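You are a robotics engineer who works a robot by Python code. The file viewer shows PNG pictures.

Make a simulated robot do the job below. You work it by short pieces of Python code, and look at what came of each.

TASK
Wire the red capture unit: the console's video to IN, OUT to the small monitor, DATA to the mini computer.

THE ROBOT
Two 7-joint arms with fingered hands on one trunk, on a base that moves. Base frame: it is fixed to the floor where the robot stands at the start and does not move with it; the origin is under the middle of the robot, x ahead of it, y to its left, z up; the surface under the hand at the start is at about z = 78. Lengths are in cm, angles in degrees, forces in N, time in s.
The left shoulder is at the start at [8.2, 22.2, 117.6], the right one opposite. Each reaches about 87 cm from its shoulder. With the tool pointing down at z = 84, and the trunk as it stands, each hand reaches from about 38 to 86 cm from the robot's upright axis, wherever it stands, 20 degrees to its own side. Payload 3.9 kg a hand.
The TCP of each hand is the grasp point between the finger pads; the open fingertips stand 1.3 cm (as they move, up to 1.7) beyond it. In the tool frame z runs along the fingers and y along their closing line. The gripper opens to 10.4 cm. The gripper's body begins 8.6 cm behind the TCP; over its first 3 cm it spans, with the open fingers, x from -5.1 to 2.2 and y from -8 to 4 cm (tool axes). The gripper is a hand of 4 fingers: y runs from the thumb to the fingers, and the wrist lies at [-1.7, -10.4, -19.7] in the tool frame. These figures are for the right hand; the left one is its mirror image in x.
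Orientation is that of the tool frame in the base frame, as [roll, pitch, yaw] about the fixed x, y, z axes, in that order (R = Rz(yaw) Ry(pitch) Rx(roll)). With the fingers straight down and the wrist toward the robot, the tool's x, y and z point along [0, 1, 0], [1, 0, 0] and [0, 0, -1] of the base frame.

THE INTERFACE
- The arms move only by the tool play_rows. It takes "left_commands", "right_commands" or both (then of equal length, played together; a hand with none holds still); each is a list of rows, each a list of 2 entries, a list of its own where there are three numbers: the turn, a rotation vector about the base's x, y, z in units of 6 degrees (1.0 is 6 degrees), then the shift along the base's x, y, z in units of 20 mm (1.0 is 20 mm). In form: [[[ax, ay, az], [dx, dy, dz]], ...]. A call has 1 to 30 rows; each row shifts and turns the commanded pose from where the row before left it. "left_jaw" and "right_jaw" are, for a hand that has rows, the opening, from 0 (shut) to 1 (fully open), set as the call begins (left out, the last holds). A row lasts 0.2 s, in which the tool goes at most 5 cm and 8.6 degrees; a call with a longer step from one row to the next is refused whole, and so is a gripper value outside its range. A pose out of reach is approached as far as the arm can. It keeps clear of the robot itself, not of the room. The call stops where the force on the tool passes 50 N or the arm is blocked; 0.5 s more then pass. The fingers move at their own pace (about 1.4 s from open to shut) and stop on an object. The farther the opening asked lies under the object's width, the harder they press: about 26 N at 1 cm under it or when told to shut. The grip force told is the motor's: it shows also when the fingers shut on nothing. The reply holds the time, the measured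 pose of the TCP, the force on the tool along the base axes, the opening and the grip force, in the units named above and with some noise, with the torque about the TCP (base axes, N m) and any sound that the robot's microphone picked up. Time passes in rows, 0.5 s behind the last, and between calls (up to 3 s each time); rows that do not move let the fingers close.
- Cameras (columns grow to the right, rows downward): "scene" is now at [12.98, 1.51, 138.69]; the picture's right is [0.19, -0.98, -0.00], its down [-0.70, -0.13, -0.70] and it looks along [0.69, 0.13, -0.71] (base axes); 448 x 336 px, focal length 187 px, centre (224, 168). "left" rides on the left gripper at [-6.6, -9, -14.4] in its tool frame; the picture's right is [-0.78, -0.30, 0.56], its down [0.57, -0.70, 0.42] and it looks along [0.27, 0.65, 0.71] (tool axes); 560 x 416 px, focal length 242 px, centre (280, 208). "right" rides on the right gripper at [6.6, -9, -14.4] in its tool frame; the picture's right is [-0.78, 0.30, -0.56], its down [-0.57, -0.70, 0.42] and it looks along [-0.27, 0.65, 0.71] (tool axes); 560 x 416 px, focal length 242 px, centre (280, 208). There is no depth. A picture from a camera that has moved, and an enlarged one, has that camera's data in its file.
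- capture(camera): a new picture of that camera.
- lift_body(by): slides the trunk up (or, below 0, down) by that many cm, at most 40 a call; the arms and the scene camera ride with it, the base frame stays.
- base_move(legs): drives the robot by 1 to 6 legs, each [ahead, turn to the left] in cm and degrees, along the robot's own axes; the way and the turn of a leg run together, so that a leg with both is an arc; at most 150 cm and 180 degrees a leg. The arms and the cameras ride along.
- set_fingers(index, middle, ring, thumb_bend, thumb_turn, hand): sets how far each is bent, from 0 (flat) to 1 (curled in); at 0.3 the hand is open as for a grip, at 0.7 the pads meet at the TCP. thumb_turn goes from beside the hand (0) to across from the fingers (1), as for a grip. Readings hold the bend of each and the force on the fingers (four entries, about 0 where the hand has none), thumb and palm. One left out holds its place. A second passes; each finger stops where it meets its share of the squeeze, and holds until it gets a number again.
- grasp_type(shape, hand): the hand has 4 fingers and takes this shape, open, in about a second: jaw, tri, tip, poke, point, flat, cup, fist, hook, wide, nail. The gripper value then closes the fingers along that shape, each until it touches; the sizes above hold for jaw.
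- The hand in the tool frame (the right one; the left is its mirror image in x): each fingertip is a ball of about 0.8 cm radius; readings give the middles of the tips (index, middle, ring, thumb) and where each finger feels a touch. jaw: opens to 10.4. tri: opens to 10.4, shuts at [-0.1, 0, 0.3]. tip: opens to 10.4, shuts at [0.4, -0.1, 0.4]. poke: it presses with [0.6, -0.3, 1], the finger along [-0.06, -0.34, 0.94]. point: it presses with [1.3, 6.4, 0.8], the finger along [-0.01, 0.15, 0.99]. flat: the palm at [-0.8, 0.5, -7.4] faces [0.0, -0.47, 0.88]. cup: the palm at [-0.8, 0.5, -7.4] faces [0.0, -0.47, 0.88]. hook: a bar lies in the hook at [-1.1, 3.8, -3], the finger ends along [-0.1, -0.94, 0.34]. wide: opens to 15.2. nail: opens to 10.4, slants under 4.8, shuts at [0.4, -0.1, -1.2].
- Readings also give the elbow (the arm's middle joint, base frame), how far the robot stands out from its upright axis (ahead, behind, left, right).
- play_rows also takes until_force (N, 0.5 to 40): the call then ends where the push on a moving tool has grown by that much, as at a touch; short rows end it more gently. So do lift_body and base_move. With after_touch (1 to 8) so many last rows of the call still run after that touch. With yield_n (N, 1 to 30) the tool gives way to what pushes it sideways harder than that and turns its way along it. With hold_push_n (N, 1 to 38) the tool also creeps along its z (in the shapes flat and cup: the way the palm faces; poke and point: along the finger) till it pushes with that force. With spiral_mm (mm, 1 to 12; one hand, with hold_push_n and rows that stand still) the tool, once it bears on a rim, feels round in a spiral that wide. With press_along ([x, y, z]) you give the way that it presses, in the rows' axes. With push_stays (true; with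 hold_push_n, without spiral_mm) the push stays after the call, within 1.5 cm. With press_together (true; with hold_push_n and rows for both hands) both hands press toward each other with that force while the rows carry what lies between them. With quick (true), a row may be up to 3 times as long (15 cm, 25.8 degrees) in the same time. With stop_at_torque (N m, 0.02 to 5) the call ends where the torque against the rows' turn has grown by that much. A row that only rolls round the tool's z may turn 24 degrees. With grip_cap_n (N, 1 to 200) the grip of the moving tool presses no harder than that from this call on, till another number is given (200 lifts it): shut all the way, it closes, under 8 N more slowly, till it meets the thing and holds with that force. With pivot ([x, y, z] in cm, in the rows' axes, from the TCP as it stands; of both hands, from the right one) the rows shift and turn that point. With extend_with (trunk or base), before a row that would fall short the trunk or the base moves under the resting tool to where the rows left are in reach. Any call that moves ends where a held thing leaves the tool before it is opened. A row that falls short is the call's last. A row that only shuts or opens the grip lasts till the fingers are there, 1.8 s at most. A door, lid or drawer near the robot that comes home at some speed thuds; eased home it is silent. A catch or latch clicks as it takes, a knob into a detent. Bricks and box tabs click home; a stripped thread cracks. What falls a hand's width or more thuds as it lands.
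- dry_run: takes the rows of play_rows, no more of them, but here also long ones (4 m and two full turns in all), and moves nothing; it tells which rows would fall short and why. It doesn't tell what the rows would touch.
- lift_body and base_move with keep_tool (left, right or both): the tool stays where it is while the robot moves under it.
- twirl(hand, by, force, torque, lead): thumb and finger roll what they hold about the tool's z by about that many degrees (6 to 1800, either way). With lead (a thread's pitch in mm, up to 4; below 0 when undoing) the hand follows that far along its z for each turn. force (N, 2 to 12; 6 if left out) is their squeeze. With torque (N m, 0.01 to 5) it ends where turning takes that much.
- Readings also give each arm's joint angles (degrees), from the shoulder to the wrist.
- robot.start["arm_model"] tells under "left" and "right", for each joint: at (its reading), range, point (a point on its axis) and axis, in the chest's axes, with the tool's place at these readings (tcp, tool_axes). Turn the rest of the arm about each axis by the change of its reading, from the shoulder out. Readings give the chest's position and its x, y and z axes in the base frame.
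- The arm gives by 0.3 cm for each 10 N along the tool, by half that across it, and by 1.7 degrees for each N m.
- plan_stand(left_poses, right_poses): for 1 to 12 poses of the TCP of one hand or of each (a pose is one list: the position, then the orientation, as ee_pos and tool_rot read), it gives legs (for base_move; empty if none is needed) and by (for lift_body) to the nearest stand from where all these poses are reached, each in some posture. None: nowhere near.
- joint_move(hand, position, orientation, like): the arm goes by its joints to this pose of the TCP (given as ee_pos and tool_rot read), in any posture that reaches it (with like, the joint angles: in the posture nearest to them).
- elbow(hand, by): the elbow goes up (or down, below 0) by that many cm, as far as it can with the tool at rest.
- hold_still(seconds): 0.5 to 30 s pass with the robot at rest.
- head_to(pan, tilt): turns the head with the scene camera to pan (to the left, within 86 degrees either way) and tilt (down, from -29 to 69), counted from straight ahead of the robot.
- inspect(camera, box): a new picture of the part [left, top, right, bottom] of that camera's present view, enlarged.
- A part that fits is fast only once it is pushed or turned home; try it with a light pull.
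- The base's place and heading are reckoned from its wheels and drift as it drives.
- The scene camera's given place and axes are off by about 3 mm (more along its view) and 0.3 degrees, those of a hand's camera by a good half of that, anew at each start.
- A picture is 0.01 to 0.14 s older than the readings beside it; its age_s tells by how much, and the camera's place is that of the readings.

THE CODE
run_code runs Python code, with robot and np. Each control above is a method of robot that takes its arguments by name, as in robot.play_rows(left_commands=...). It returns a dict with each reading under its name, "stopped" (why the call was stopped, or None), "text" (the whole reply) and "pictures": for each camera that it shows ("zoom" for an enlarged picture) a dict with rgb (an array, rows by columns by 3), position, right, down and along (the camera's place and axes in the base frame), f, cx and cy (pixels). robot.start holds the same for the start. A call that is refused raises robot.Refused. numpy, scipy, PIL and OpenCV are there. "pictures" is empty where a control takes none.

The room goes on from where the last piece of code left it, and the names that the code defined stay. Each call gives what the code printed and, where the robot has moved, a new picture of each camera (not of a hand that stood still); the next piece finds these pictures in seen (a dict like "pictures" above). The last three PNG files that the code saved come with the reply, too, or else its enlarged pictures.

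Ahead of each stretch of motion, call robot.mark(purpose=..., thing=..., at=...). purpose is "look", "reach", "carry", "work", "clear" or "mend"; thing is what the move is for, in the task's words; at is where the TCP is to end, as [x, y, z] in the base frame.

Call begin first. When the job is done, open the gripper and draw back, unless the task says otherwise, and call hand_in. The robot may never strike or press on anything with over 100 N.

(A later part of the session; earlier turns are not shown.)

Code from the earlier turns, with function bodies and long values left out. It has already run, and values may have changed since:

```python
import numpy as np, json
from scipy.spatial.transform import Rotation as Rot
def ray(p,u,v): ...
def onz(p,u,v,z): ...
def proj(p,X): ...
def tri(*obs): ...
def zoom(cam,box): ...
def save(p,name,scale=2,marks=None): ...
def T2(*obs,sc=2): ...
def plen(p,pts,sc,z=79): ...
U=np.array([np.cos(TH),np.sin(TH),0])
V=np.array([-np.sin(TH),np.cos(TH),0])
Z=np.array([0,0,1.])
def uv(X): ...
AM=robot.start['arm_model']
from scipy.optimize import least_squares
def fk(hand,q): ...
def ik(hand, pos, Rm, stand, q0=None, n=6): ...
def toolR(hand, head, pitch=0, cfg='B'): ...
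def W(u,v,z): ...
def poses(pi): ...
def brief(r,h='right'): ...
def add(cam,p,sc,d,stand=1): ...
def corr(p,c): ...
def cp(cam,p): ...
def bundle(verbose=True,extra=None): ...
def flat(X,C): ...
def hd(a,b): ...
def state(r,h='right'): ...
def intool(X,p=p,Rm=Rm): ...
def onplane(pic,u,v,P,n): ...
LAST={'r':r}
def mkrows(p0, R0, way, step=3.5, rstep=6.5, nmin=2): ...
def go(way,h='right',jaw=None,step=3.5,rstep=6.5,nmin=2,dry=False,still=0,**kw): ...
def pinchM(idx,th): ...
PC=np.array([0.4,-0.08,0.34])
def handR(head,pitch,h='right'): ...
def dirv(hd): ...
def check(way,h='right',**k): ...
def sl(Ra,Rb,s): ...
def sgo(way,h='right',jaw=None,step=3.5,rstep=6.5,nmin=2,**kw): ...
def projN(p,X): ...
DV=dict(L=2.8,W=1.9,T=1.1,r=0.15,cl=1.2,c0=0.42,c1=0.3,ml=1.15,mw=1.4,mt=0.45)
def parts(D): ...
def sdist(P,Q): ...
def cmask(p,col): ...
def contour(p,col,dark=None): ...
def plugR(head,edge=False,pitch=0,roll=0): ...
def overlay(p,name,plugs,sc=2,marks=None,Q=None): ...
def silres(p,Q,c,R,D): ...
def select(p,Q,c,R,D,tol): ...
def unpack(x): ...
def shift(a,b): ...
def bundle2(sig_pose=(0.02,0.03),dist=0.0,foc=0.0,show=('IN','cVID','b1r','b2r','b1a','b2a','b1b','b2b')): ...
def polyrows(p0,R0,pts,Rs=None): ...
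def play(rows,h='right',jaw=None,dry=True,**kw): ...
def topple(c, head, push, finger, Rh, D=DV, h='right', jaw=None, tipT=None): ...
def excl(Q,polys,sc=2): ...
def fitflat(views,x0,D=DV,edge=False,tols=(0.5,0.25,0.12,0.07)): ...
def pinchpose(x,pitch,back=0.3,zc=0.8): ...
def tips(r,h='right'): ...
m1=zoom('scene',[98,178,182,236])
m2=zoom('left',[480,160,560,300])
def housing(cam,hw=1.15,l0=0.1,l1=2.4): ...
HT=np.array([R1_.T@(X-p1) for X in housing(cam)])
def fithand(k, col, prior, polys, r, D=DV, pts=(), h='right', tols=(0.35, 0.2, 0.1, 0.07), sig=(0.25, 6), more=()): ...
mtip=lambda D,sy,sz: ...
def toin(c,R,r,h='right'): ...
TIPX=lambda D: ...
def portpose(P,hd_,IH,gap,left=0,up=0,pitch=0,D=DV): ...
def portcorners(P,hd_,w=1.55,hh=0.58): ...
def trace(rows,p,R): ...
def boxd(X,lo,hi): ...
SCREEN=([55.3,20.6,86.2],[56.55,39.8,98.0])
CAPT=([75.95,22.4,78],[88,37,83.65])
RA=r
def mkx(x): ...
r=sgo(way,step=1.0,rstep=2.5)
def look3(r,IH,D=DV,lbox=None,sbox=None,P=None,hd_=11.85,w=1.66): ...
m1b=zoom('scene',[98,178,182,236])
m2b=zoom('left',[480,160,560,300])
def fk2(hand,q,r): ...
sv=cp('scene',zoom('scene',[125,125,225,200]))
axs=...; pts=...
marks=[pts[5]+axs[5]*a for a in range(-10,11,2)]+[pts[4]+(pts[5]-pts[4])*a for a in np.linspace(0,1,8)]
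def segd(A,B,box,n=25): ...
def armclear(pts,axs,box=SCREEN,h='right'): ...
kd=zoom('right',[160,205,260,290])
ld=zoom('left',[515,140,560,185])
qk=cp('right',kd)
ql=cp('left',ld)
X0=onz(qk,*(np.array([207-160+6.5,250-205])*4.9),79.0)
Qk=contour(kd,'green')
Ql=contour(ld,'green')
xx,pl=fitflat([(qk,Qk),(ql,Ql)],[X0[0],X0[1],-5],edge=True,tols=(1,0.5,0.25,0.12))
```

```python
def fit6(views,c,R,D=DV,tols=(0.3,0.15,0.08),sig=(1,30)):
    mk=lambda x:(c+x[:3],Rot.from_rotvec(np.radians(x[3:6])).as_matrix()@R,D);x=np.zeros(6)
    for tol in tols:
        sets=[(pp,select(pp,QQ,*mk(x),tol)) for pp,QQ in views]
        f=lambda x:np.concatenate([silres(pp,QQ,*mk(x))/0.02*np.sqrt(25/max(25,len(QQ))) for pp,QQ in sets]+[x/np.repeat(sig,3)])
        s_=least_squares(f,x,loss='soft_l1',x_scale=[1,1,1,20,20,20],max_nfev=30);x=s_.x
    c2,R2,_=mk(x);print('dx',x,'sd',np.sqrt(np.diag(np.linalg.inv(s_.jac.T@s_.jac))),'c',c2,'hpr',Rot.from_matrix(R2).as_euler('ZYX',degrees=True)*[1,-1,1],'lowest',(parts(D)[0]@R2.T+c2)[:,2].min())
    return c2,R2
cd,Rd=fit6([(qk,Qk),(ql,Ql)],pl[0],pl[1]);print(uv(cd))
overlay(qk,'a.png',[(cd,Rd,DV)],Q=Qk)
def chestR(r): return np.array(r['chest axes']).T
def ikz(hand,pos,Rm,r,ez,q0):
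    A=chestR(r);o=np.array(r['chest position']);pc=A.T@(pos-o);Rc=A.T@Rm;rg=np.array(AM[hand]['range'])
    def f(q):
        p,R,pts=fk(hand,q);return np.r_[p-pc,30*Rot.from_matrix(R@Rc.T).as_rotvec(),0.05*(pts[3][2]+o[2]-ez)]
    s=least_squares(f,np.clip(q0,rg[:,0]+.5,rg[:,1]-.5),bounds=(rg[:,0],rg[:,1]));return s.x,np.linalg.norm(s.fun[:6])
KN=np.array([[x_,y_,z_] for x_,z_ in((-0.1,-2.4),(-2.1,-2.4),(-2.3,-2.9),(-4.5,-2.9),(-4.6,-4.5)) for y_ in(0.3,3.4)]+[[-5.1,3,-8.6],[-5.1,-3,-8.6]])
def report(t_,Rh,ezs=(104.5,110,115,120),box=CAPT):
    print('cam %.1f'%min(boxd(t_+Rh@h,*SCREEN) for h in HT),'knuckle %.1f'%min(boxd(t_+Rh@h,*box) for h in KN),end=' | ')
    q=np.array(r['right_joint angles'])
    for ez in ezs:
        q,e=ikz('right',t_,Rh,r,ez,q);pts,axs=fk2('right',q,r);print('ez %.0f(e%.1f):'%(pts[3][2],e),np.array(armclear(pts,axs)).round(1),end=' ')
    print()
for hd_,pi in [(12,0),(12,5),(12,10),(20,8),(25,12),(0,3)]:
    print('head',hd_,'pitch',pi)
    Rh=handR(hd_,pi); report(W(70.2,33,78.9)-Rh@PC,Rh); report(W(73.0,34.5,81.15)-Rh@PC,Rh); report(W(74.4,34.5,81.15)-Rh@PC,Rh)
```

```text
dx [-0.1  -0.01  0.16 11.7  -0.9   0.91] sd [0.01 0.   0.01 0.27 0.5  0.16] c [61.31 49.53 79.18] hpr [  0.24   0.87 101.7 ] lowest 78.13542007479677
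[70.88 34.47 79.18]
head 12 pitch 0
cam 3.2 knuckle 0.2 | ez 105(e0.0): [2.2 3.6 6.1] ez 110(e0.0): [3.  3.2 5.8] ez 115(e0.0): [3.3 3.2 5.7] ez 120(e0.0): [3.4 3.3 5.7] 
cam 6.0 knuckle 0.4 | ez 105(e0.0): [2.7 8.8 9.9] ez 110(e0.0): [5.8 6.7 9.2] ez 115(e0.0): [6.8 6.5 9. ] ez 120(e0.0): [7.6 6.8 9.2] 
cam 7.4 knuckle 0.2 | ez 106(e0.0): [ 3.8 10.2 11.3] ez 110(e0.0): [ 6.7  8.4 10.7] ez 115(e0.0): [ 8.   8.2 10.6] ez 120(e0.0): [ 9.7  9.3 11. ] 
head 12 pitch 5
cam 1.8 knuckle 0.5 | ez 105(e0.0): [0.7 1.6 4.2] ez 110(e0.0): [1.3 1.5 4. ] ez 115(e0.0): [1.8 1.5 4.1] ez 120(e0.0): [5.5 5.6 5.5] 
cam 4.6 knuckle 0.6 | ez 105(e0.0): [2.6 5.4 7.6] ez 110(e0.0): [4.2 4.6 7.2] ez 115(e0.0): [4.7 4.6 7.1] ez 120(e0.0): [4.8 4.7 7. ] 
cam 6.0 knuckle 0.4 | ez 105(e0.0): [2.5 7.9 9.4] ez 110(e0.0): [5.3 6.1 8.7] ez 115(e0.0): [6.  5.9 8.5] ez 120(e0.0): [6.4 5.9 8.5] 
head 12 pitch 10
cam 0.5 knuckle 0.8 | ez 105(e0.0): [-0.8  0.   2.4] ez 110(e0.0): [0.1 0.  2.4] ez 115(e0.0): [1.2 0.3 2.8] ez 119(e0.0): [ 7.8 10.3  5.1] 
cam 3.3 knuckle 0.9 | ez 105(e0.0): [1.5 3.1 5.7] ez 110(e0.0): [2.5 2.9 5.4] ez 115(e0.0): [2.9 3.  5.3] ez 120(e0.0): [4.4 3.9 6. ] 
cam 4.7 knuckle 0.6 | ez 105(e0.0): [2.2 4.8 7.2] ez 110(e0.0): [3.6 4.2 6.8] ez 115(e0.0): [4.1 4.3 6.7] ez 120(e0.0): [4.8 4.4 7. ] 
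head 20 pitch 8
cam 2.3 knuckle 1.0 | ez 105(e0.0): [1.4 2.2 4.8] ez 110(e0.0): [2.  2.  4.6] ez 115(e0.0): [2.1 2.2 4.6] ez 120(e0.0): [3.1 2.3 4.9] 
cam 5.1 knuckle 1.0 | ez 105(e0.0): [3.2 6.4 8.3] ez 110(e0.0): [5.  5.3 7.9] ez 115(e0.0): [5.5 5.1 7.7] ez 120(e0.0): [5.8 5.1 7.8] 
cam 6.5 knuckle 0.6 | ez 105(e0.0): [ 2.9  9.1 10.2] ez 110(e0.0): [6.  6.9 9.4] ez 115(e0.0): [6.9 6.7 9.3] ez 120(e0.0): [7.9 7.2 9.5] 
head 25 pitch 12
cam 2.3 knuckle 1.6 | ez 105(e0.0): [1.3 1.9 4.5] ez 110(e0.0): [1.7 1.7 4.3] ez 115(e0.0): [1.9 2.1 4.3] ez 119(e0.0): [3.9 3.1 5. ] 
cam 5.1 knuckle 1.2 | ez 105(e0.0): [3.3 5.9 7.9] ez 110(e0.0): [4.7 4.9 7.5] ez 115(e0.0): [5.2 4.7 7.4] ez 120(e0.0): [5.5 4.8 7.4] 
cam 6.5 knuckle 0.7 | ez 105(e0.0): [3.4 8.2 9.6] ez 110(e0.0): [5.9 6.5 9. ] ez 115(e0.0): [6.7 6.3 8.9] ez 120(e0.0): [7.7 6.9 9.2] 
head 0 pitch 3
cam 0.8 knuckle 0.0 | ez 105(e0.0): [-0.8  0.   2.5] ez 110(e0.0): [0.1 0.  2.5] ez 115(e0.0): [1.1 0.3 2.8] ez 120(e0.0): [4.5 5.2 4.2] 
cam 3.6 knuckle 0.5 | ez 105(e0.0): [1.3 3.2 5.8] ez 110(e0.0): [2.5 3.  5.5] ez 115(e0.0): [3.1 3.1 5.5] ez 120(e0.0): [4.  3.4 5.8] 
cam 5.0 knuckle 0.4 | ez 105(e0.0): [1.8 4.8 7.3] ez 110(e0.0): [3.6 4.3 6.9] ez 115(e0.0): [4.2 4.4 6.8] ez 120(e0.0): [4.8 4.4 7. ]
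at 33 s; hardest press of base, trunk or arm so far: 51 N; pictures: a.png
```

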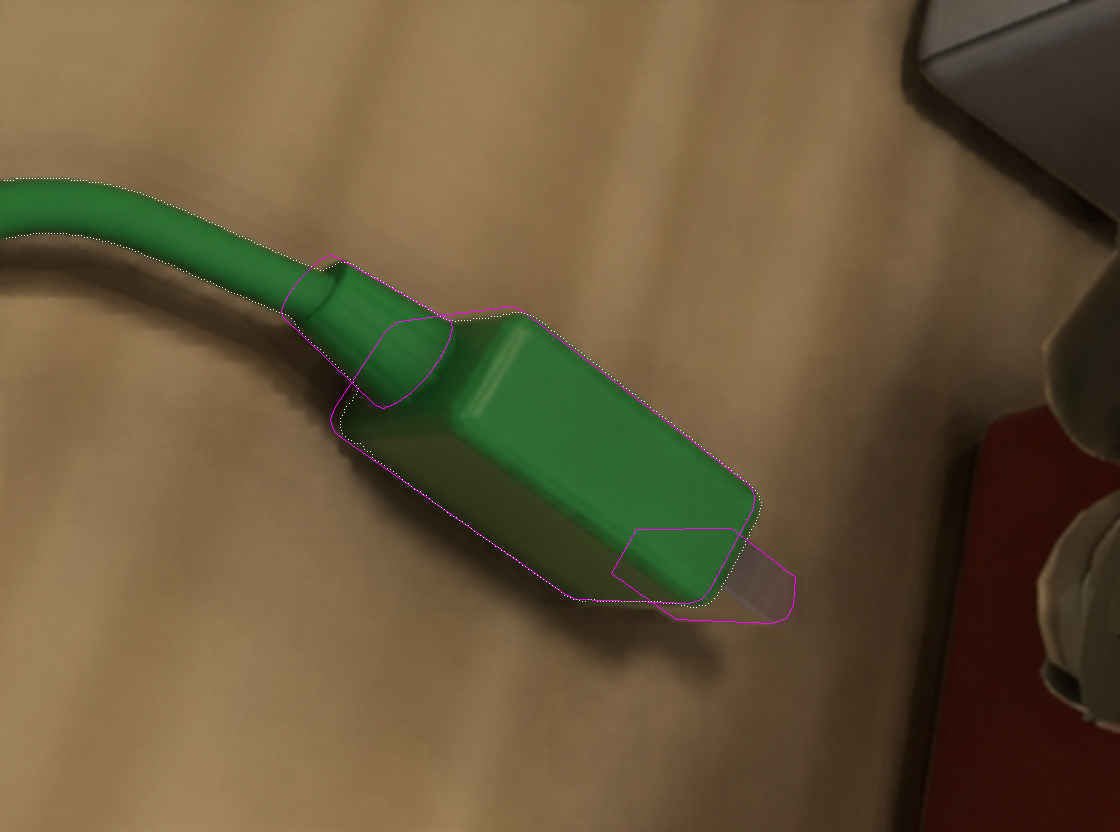

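```python
TABZ=78.13
def pathclear(rows,r,ez=None,verbose=True,box=CAPT):
    p,Rm=state(r);q=np.array(r['right_joint angles']);ez=ez or r['right_elbow'][2];out=[]
    for pp,RR in trace(rows,p,Rm):
        q,e=ikz('right',pp,RR,r,ez,q);pts,axs=fk2('right',q,r)
        out.append([*uv(pp),min(boxd(pp+RR@h,*SCREEN) for h in HT),min(boxd(pp+RR@h,*box) for h in KN),*armclear(pts,axs)])
    out=np.array(out)
    if verbose: print('u v z cam knuckle forearm disc wrist');print(out.round(1))
    return out
p,Rm=state(r)
Rh=handR(11,4);t_=W(70.8,34.4,85.0)-Rh@PC
way=[(p+Z*1.6-U*0.3,sl(Rm,Rh,0.45)),(t_,Rh)]
pathclear(mkrows(p,Rm,way,step=1.5,rstep=4),r)
robot.mark(purpose='mend',thing='fallen green video plug',at=list(t_))
r=sgo(way,jaw=0.4,step=1.5,rstep=4)
r=robot.elbow(hand='right',by=8);LAST['r']=r;brief(r);print(r['right_elbow'],r['chest axes'],[l for l in r['text'].split('\n') if 'lean' in l])
print(armclear(*fk2('right',r['right_joint angles'],r)));tips(r)
kd=zoom('right',[160,190,330,320]);ld=zoom('left',[500,115,560,185]);save(kd,'a.png');save(ld,'b.png')
```

```text
u v z cam knuckle forearm disc wrist
[[73.6 34.6 84.2  1.6  3.7  0.5  1.1  3.7]
 [73.5 34.6 85.   2.1  4.4  1.8  2.4  5. ]
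 [73.3 34.6 85.4  2.8  4.6  2.9  4.1  6.3]
 [72.5 34.5 85.4  3.2  4.7  3.6  5.   7. ]
 [71.6 34.4 85.4  3.3  4.8  3.9  5.3  7.1]
 [71.2 34.4 85.4  3.4  4.9  4.   5.5  7.1]]
t 34.6 stopped None pos [61.51, 49.55, 85.08] rot [177.4, 3.2, 178.1] F [-0.7, -0.5, 0.5] T [0.03, 0.01, -0.01] w 4.09 g 0.1
t 35.8 stopped None pos [61.55, 49.53, 85.05] rot [177.4, 3.1, 178.0] F [-0.1, -0.3, -0.1] T [0.03, -0.02, 0.01] w 4.09 g 0.1
[54.43, 4.71, 113.54] [[0.7149, 0.6992, -0.0001], [-0.6992, 0.7149, 0.0], [0.0001, 0.0001, 1.0]] []
(np.float64(4.559877161614846), np.float64(3.7273905346478893), np.float64(6.396286112159714))
tips [array([60.77, 52.29, 84.76]), array([61.53, 46.59, 84.63])] [0.1, 0.0, 0.0, 0.0, 0.0, 0.0] [[0.89, 2.72, 0.37], [-1.12, -0.4, -4.66], [-3.07, -0.77, -5.38], [-0.06, -2.96, 0.29]]
at 36 s; hardest press of base, trunk or arm so far: 51 N; pictures: scene, right, a.png, b.png
```

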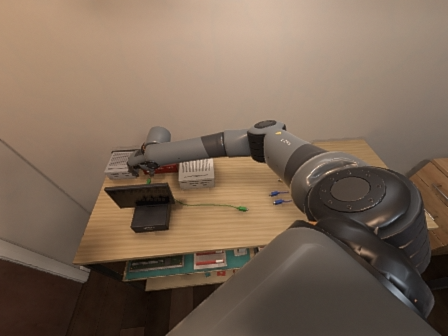

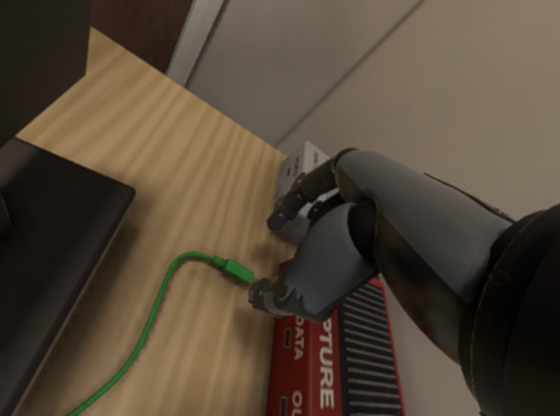

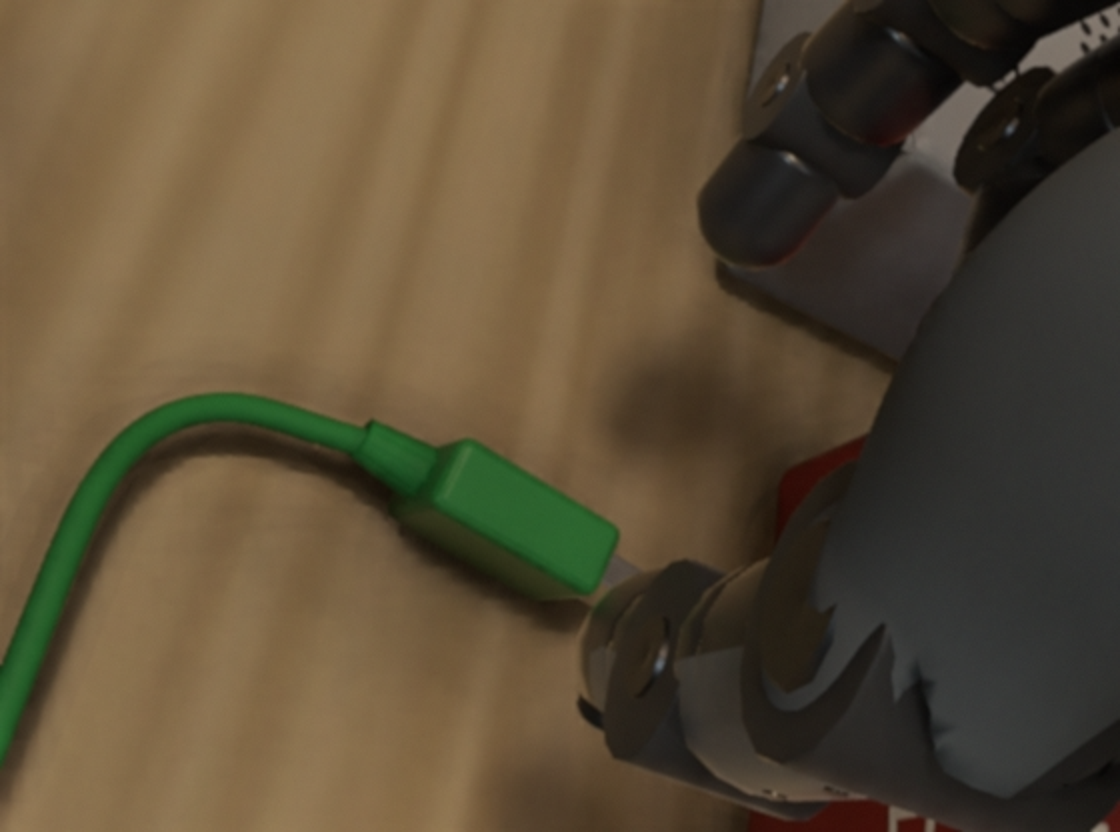

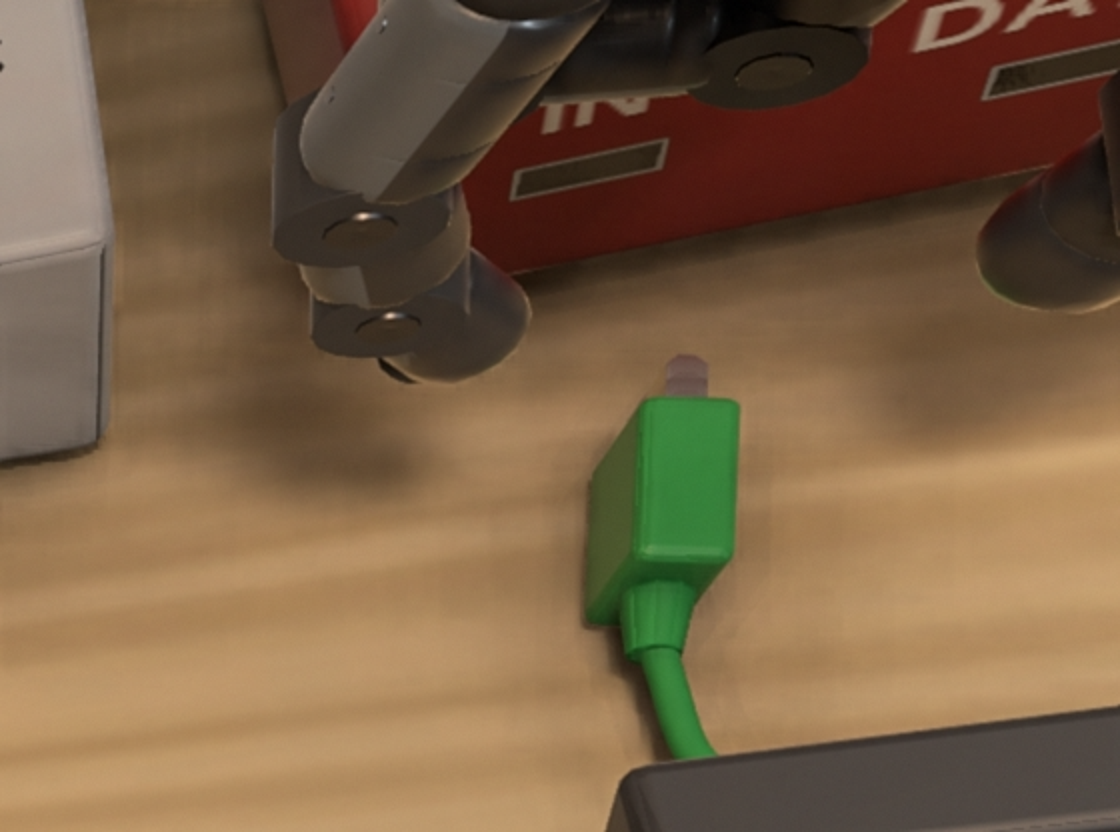

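```python
def topplerows(c,push,finger,Rh,D=DV,h='right'):
    r=LAST['r'];p0,R0=state(r,h);t=np.array(r[h+'_fingertips'][finger]); base=np.array([c[0],c[1],TABZ])+push*D['T']/2
    n=D['T']+0.8; s=D['W']*0.72
    arc=[(-n-0.35,s-0.1)]+[(-n*np.cos(a)+s*np.sin(a),n*np.sin(a)+s*np.cos(a)) for a in np.radians([0,13,26,39,52])]
    pts=[base+push*a+Z*b-Rh@t for a,b in arc]
    return mkrows(p0,R0,[(pts[0]+Z*1.8,Rh),(pts[0],Rh)],step=1.6)+polyrows(pts[0],Rh,pts[1:])
push=dirv(-90);Rh=handR(17,6)
rows=topplerows(cd-push*0.21-dirv(0)*0.8,push,0,Rh)
pathclear(rows,r);
```

```text
u v z cam knuckle forearm disc wrist
[[71.1 34.3 84.6  3.   4.2  4.4  3.6  6.3]
 [71.  34.  83.7  2.6  3.3  3.9  3.3  5.9]
 [71.  33.7 82.4  2.6  2.2  3.4  2.9  5.4]
 [70.9 33.7 81.2  2.7  1.1  3.   2.8  5.2]
 [70.9 33.7 80.2  2.7  0.4  2.6  2.6  5.1]
 [70.9 33.7 79.7  2.7  0.4  2.5  2.6  5. ]
 [70.9 33.3 79.8  2.6  0.4  2.5  2.6  4.9]
 [70.8 33.  80.2  2.5  0.5  2.5  2.5  4.9]
 [70.7 32.5 80.5  2.4  0.7  2.5  2.6  4.8]
 [70.6 32.  80.7  2.3  0.9  2.5  2.7  4.7]
 [70.5 31.5 80.8  2.2  1.   2.4  2.7  4.6]]
at 36 s; hardest press of base, trunk or arm so far: 51 N; pictures: none, as the robot has not moved
```

```python
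Rh=handR(18,8)
rows=topplerows(cd-push*0.21-dirv(0)*0.8,push,0,Rh)
o=pathclear(rows,r,verbose=False);print(o.min(0)[3:])
robot.mark(purpose='mend',thing='fallen green video plug (lay it flat)',at=list(trace(rows,*state(r))[-1][0]))
r=play(rows);print(r['right_elbow'],[l for l in r['text'].split('\n') if 'lean' in l])
kd=zoom('right',[205,180,325,300]);ld=zoom('left',[505,130,560,185])
qk=cp('right',kd);ql=cp('left',ld);Qk=contour(kd,'green');Ql=contour(ld,'green')
xx,pl=fitflat([(qk,Qk),(ql,Ql)],[61.3,48.2,0],tols=(0.6,0.3,0.15,0.08))
overlay(qk,'a.png',[pl],Q=Qk);overlay(ql,'b.png',[pl],Q=Ql)
```

```text
[1.92 0.49 2.   2.15 4.19]
t 38.5 stopped None pos [61.55, 46.38, 80.74] rot [176.3, 7.5, -175.1] F [-0.5, -0.1, -0.3] T [0.01, 0.0, 0.01] w 4.1 g 0.0
[54.48, 2.65, 112.16] []
fit [61.56 48.48 -5.91] sd 0.038 215
at 38 s; hardest press of base, trunk or arm so far: 51 N; pictures: scene, right, a.png, b.png
```

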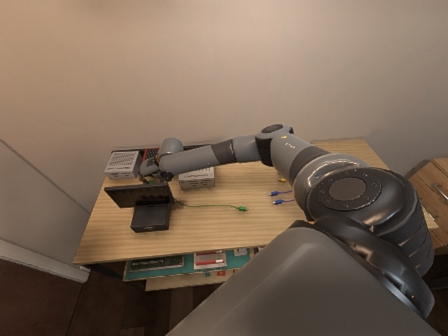

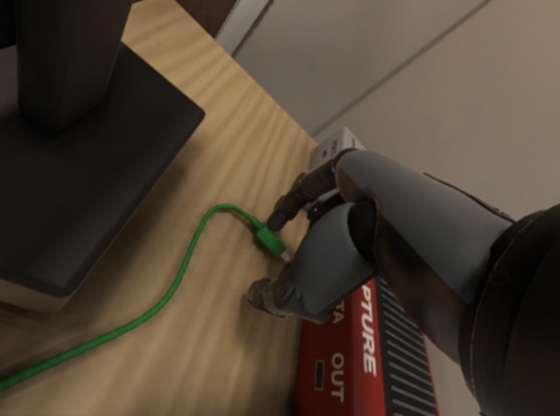

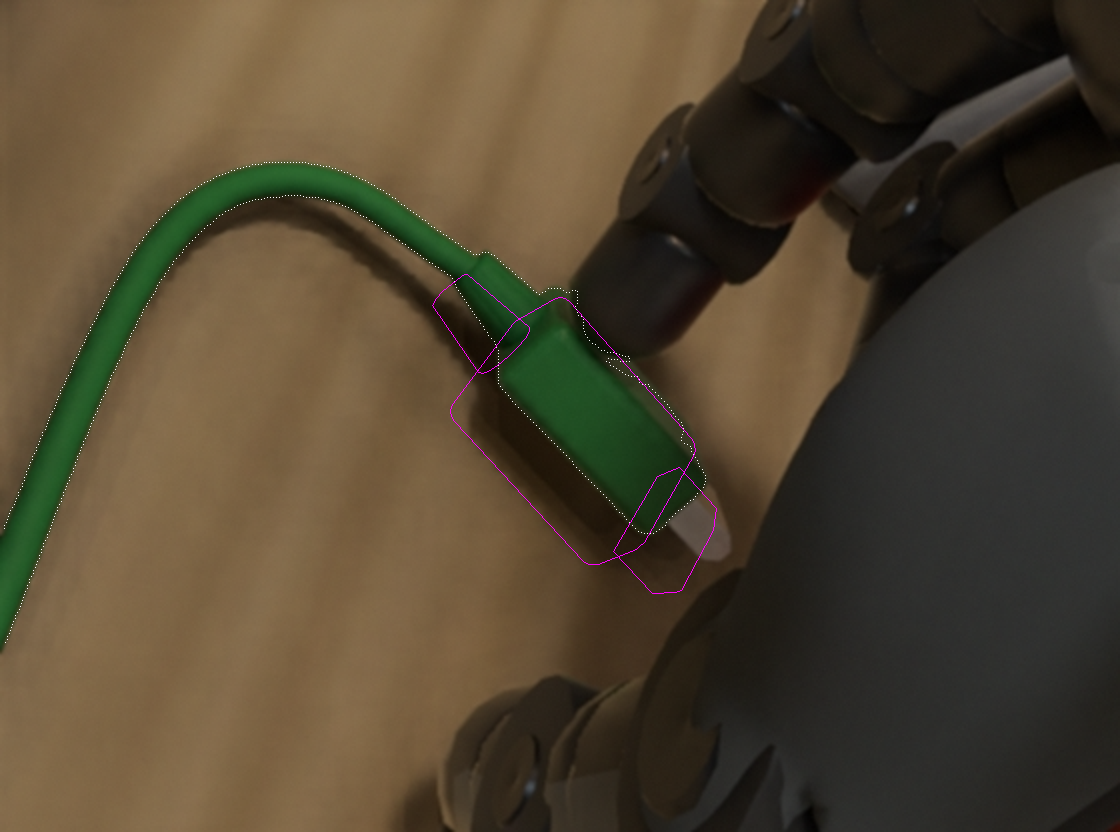

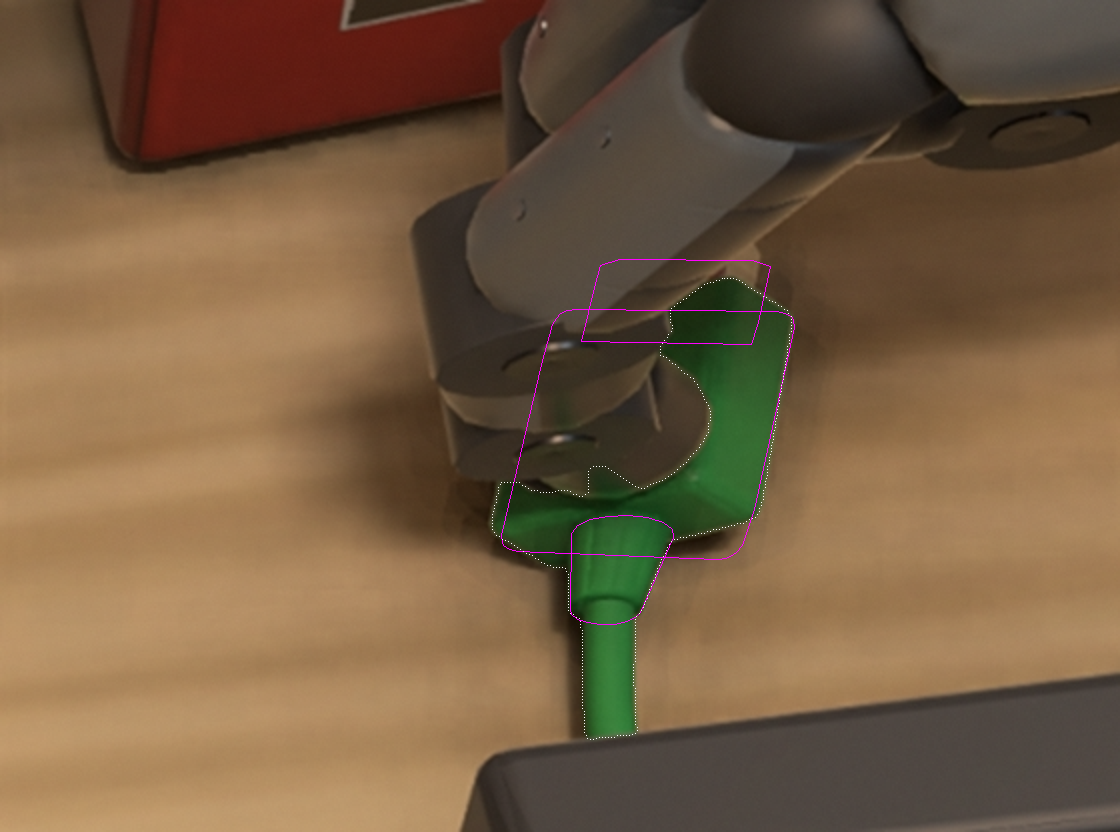

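```python
Qk2=excl(Qk,[[(570,280),(720,280),(720,440),(670,440),(570,330)]])
Ql2=excl(Ql,[[(480,470),(480,280),(690,280),(730,420),(660,505),(500,500)]])
cd,Rd=fit6([(qk,Qk2),(ql,Ql2)],np.array([61.6,48.5,79.25]),plugR(-6,True,roll=50),tols=(0.4,0.25,0.12,0.08))
p,Rm=state(r);print('index in plug',Rd.T@(p+Rm@np.array(r['right_fingertips'][0])-cd),r['right_finger forces'],r['right_touch'] if 'right_touch' in r else None,uv(cd))
overlay(qk,'a.png',[(cd,Rd,DV)],Q=Qk2);overlay(ql,'b.png',[(cd,Rd,DV)],Q=Ql2)
save(zoom('scene',[160,190,260,225]),'c.png',2.5)
```

```text
dx [-0.24  0.07 -0.1   3.02 -0.27  1.17] sd [0.01 0.   0.01 0.73 0.4  0.21] c [61.36 48.57 79.15] hpr [ -4.83  -0.02 143.03] lowest 78.21406455079057
index in plug [-0.93  0.45 -1.26] [0.1, 0.0, 0.0, 0.1, 0.0, 0.0] None [70.71 33.52 79.15]
at 38 s; hardest press of base, trunk or arm so far: 51 N; pictures: a.png, b.png, c.png
```

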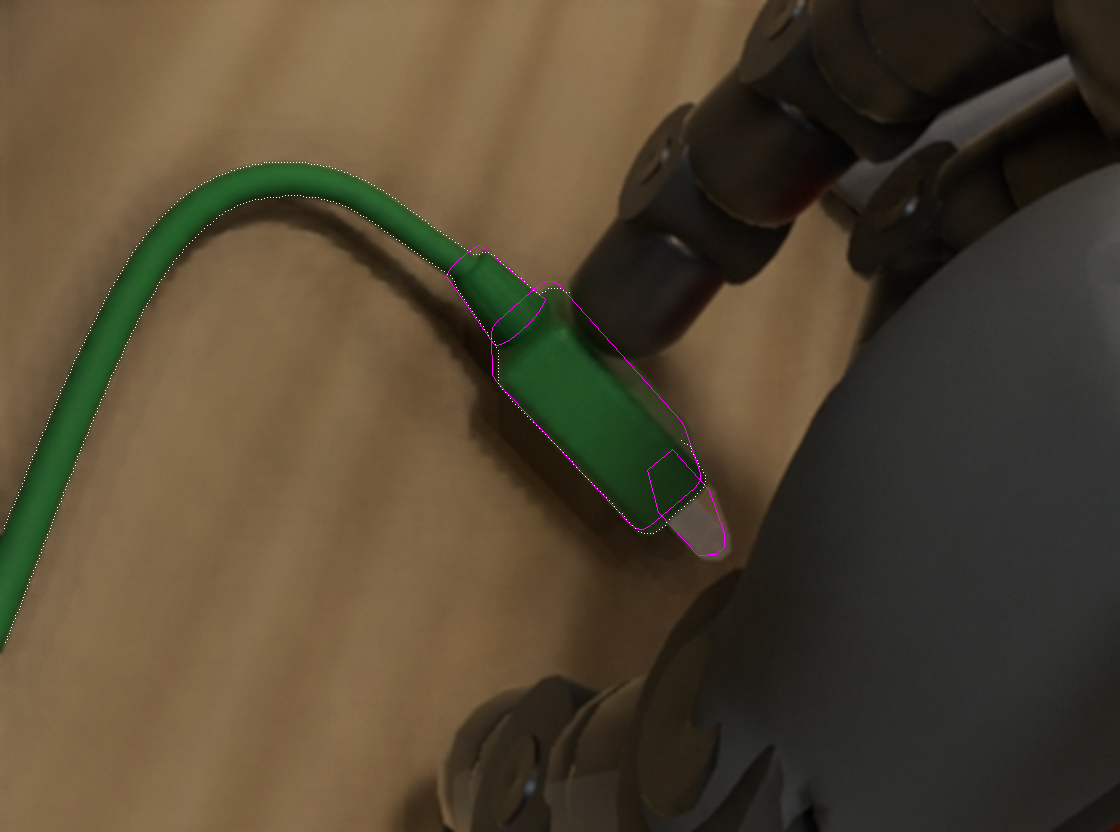

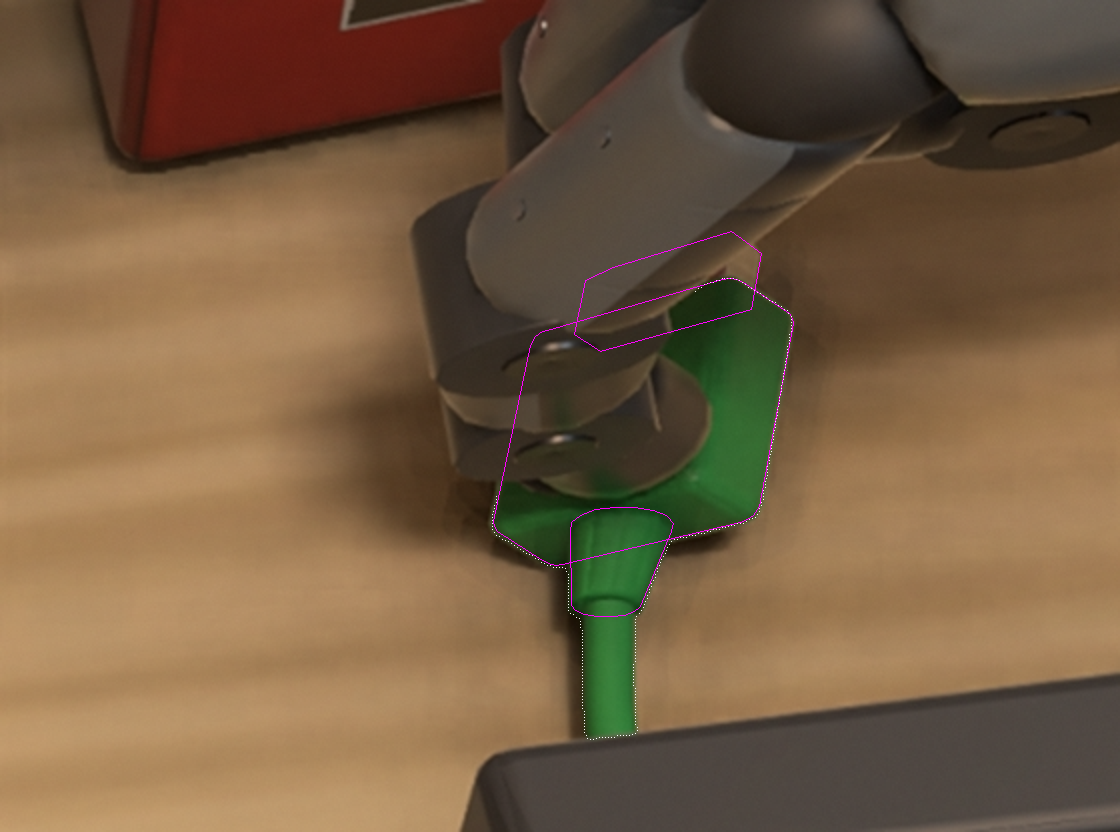

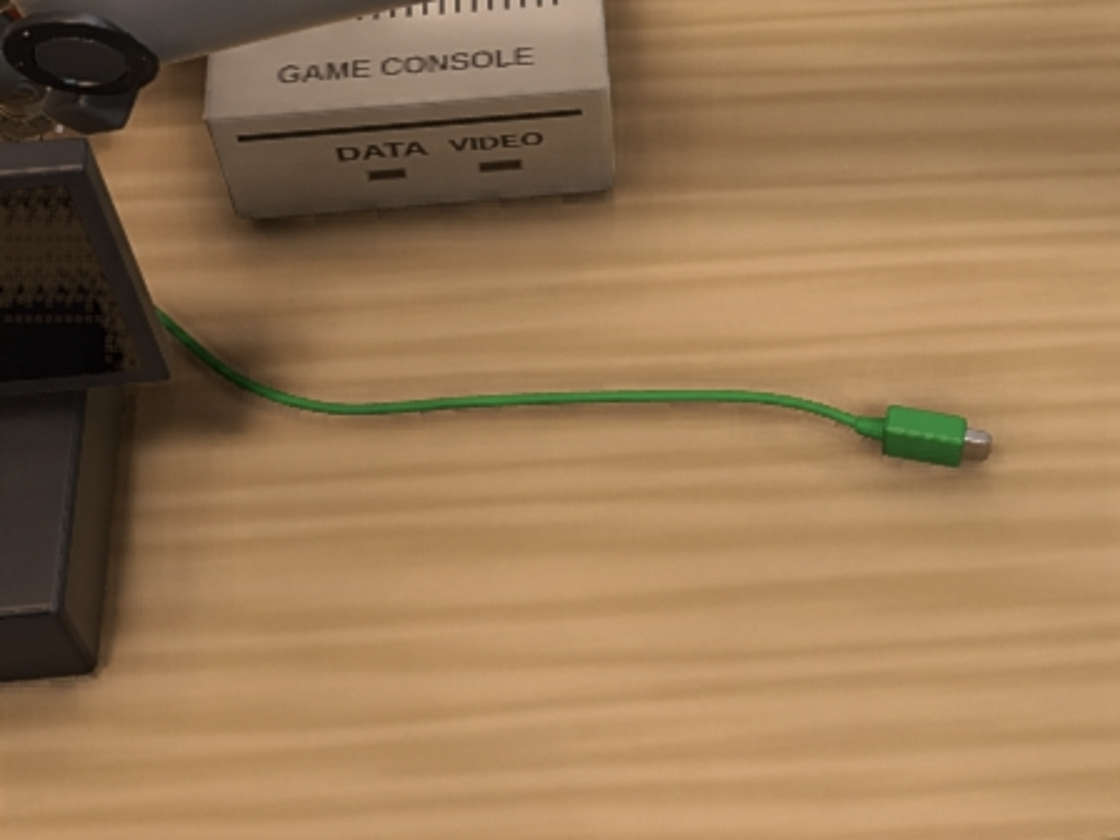

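```python
p,Rm=state(r);push=dirv(-95)
arc=[(0.45,-0.04),(0.9,-0.2),(1.25,-0.5),(1.25,-0.55),(0.8,-0.05),(0.0,0.15)]
rows=polyrows(p,Rm,[p+push*a+Z*b+U*0.1*min(i,2) for i,(a,b) in enumerate(arc)])
print(pathclear(rows,r,verbose=False).min(0)[3:])
r=play(rows)
kd=zoom('right',[205,180,325,300]);ld=zoom('left',[505,130,560,185]);save(kd,'a.png');save(ld,'b.png')
```

```text
[1.63 1.27 1.76 2.08 3.95]
t 40.2 stopped None pos [61.72, 46.59, 80.88] rot [176.3, 7.4, -175.1] F [0.0, -0.2, 0.3] T [0.0, 0.0, -0.02] w 4.11 g 0.0
at 40 s; hardest press of base, trunk or arm so far: 51 N; pictures: scene, a.png, b.png
```

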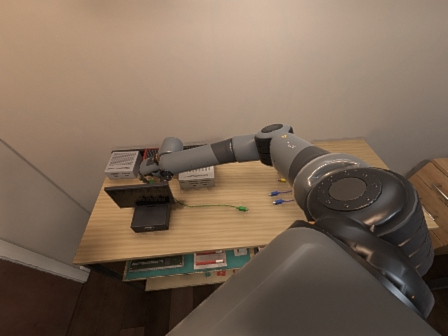

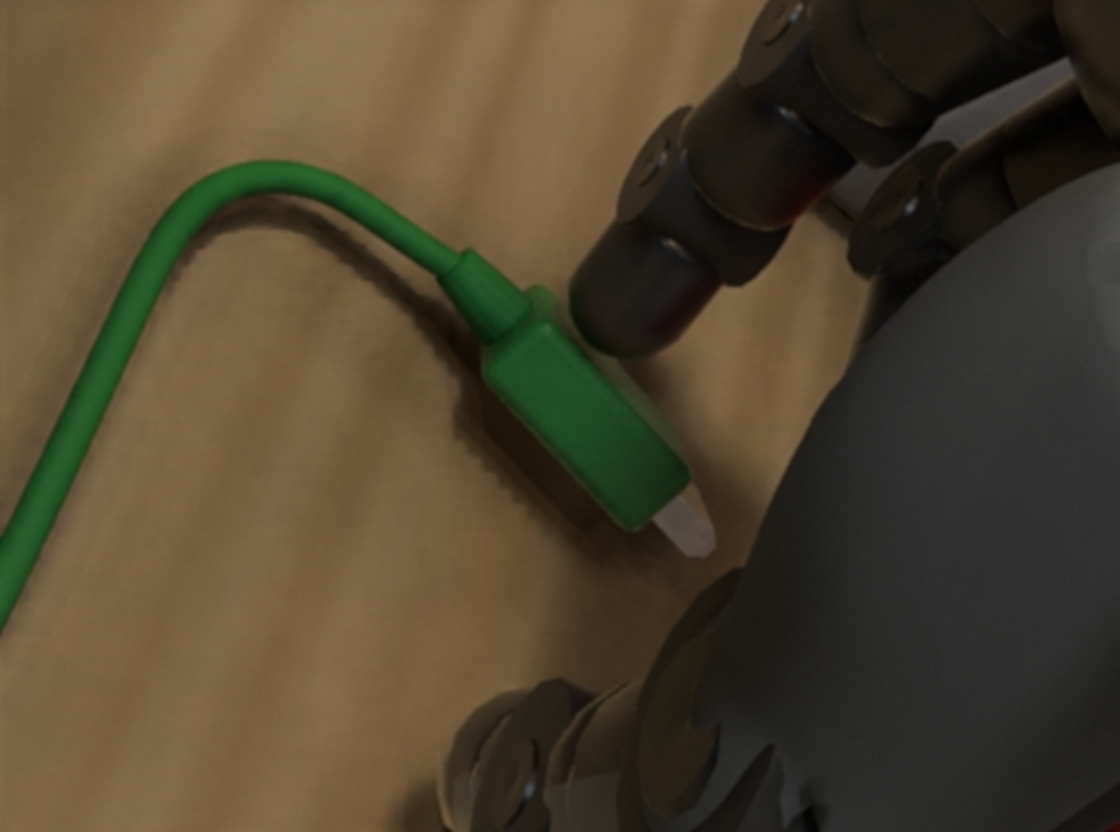

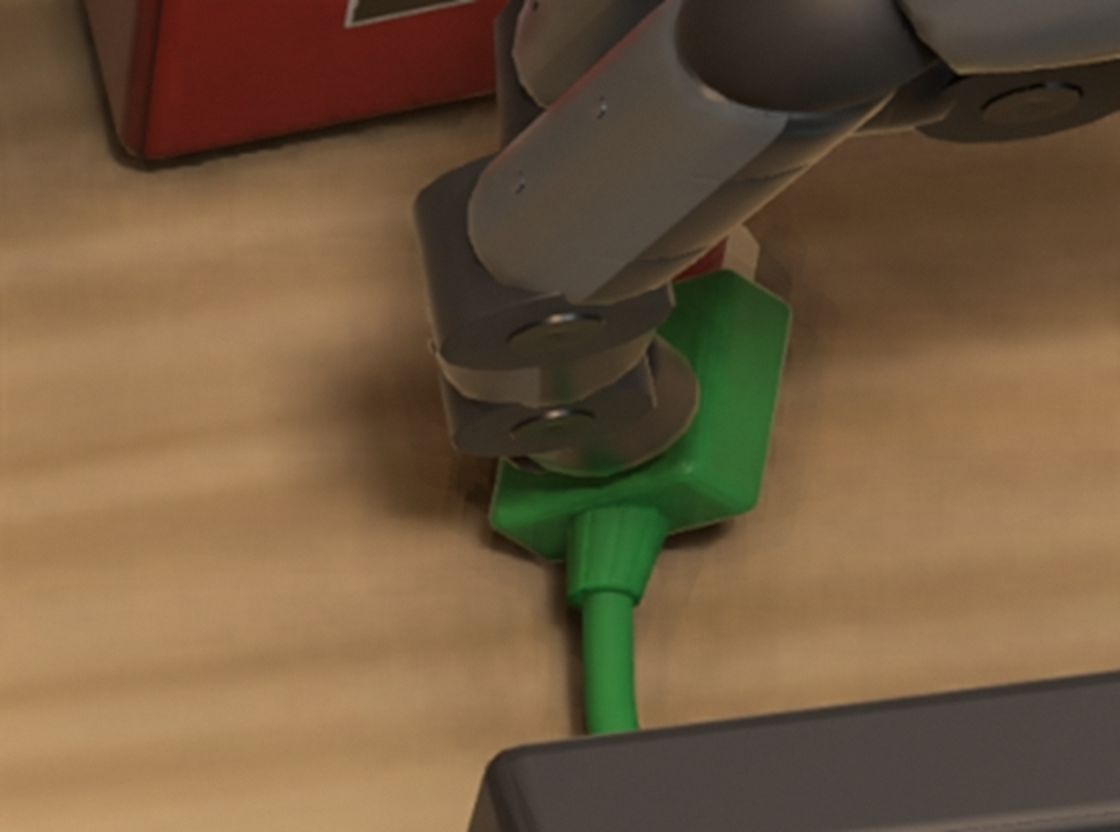

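```python
qk=cp('right',kd);ql=cp('left',ld)
cd,Rd=fit6([(qk,excl(contour(kd,'green'),[[(560,280),(720,280),(720,440),(670,440),(560,330)]])),(ql,excl(contour(ld,'green'),[[(480,450),(480,260),(690,260),(720,400),(660,480),(500,480)]]))],cd,Rd,tols=(0.2,0.1,0.07))
piv=cd+Rd@np.array([0,-DV['W']/2,DV['T']/2]);print('pivot',piv,uv(piv))
TH2=np.array([0,-1.9,0.33]);IX2=np.array([0.8,1.7,0.42])
PM=pinchM(IX2,TH2);PC=(IX2+TH2)/2
Rh=handR(14,6);p,Rm=state(r)
th=np.array([piv[0],piv[1],TABZ])+push*(-0.7)+Z*3.25
t_=th-Rh@TH2
way=[(p+Z*0.9+V*0.8,sl(Rm,Rh,0.2)),(t_,Rh)]
print(pathclear(mkrows(p,Rm,way,step=1.2),r,verbose=False).min(0)[3:])
robot.mark(purpose='mend',thing='fallen green video plug',at=list(t_))
r=sgo(way,jaw=0.2,step=1.2);tips(r)
kd=zoom('right',[205,200,325,320]);ld=zoom('left',[505,130,560,185]);save(kd,'a.png');save(ld,'b.png')
```

```text
dx [ 0.11  0.03 -0.07 -1.28 -0.1  -0.21] sd [0.01 0.   0.01 0.63 0.38 0.21] c [61.46 48.6  79.08] hpr [ -5.03   0.19 141.77] lowest 78.12954300445287
pivot [61.51 49.03 78.06] [70.96 33.94 78.06]
[2.01 1.51 2.18 2.24 4.39]
t 42.1 stopped None pos [61.5, 51.66, 81.81] rot [177.4, 5.7, -178.3] F [0.3, -0.5, 0.6] T [-0.02, -0.05, -0.01] w 1.98 g 0.1
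tips [array([60.76, 53.3 , 81.35]), array([61.58, 49.86, 81.4 ])] [0.0, 0.1, 0.0, 0.0, 0.0, 0.0] [[0.73, 1.64, 0.46], [-1.14, -0.3, -4.6], [-3.07, -0.77, -5.38], [0.01, -1.82, 0.33]]
at 42 s; hardest press of base, trunk or arm so far: 51 N; pictures: scene, right, a.png, b.png
```

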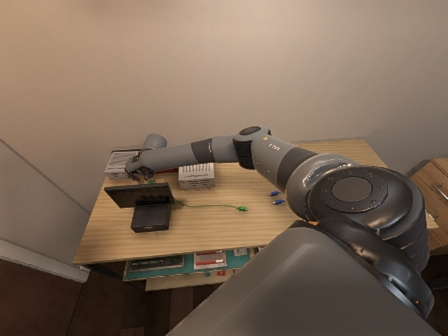

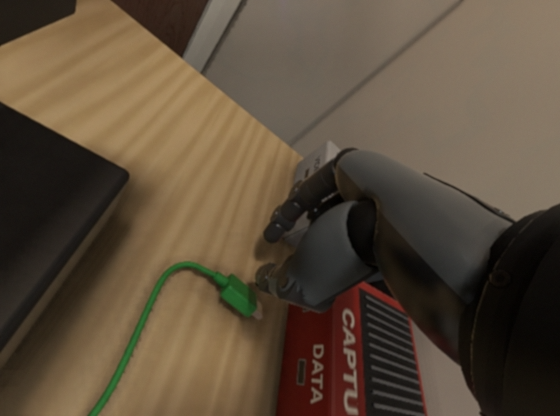

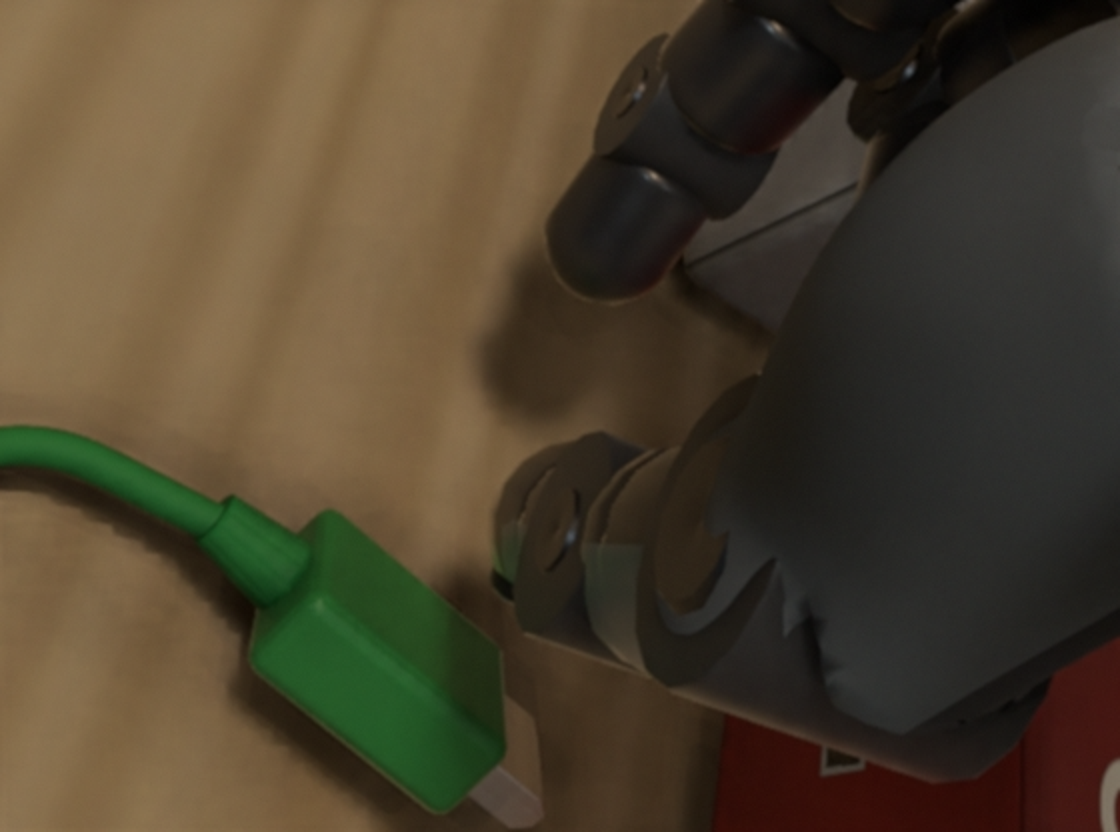

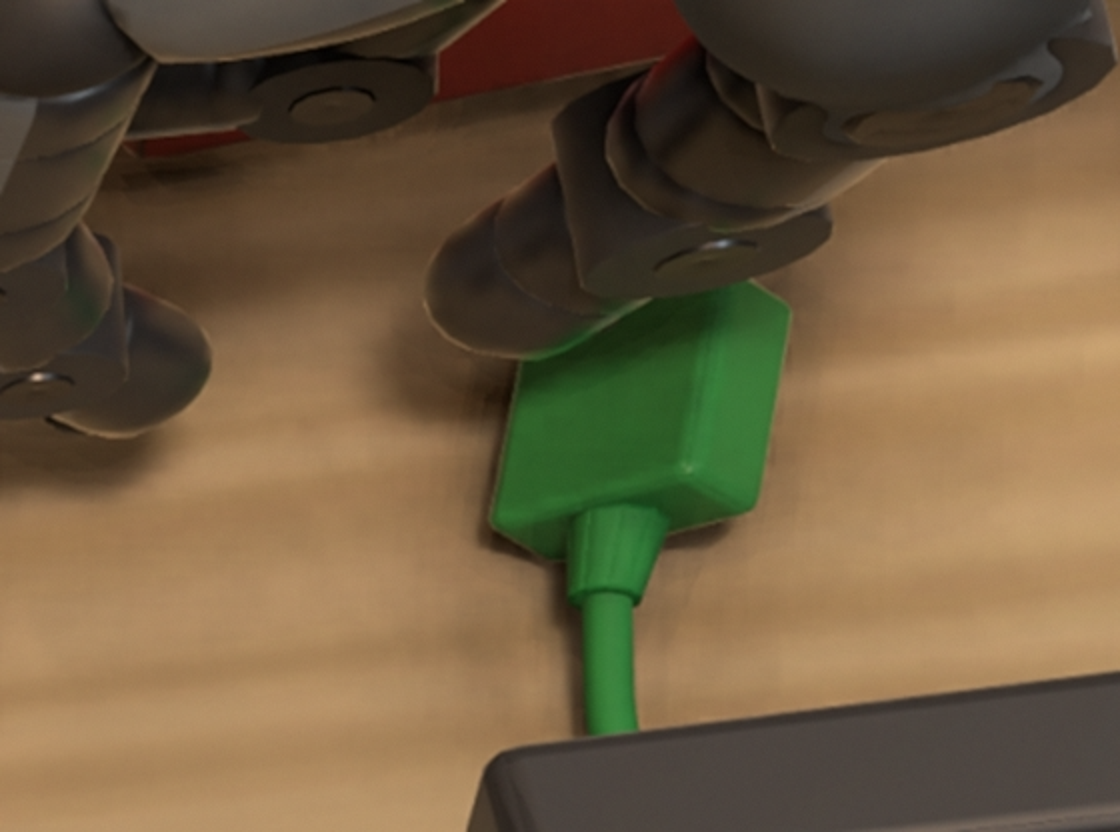

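```python
p,Rm=state(r);TH2=np.array([0.01,-1.85,0.33])
base=np.array([piv[0],piv[1],TABZ])+dirv(-5)*0.15
arc=[(-0.25,2.6),(0.35,2.28),(0.9,2.05),(1.4,1.86),(1.9,1.82),(2.3,1.72),(2.55,1.48),(2.66,1.2),(2.68,0.95)]
pts_=[base+push*a+Z*b-Rh@TH2 for a,b in arc]
rows=polyrows(p,Rm,pts_,[Rh]*len(pts_))
o=pathclear(rows+[[[0,0,0],[0,0,-0.15]]],r,verbose=False);print(o.min(0)[3:],o[-1])
r=play(rows);tips(r)
kd=zoom('right',[225,200,325,300]);ld=zoom('left',[505,130,560,185]);save(kd,'a.png');save(ld,'b.png')
```

```text
[1.95 0.3  1.59 1.71 4.17] [70.61 33.15 79.19  1.95  0.58  1.59  1.71  4.17]
t 44.2 stopped None pos [61.29, 48.26, 79.96] rot [177.1, 5.4, -178.8] F [1.1, 1.4, 5.5] T [0.09, 0.04, -0.04] w 2.27 g 0.1
tips [array([60.45, 50.03, 79.58]), array([61.4 , 46.38, 79.56])] [5.3, 0.0, 0.1, 0.0, 0.1, 0.0] [[0.83, 1.77, 0.39], [-1.14, -0.3, -4.6], [-3.07, -0.77, -5.38], [-0.03, -1.9, 0.31]]
at 44 s; hardest press of base, trunk or arm so far: 51 N; pictures: scene, right, a.png, b.png
```

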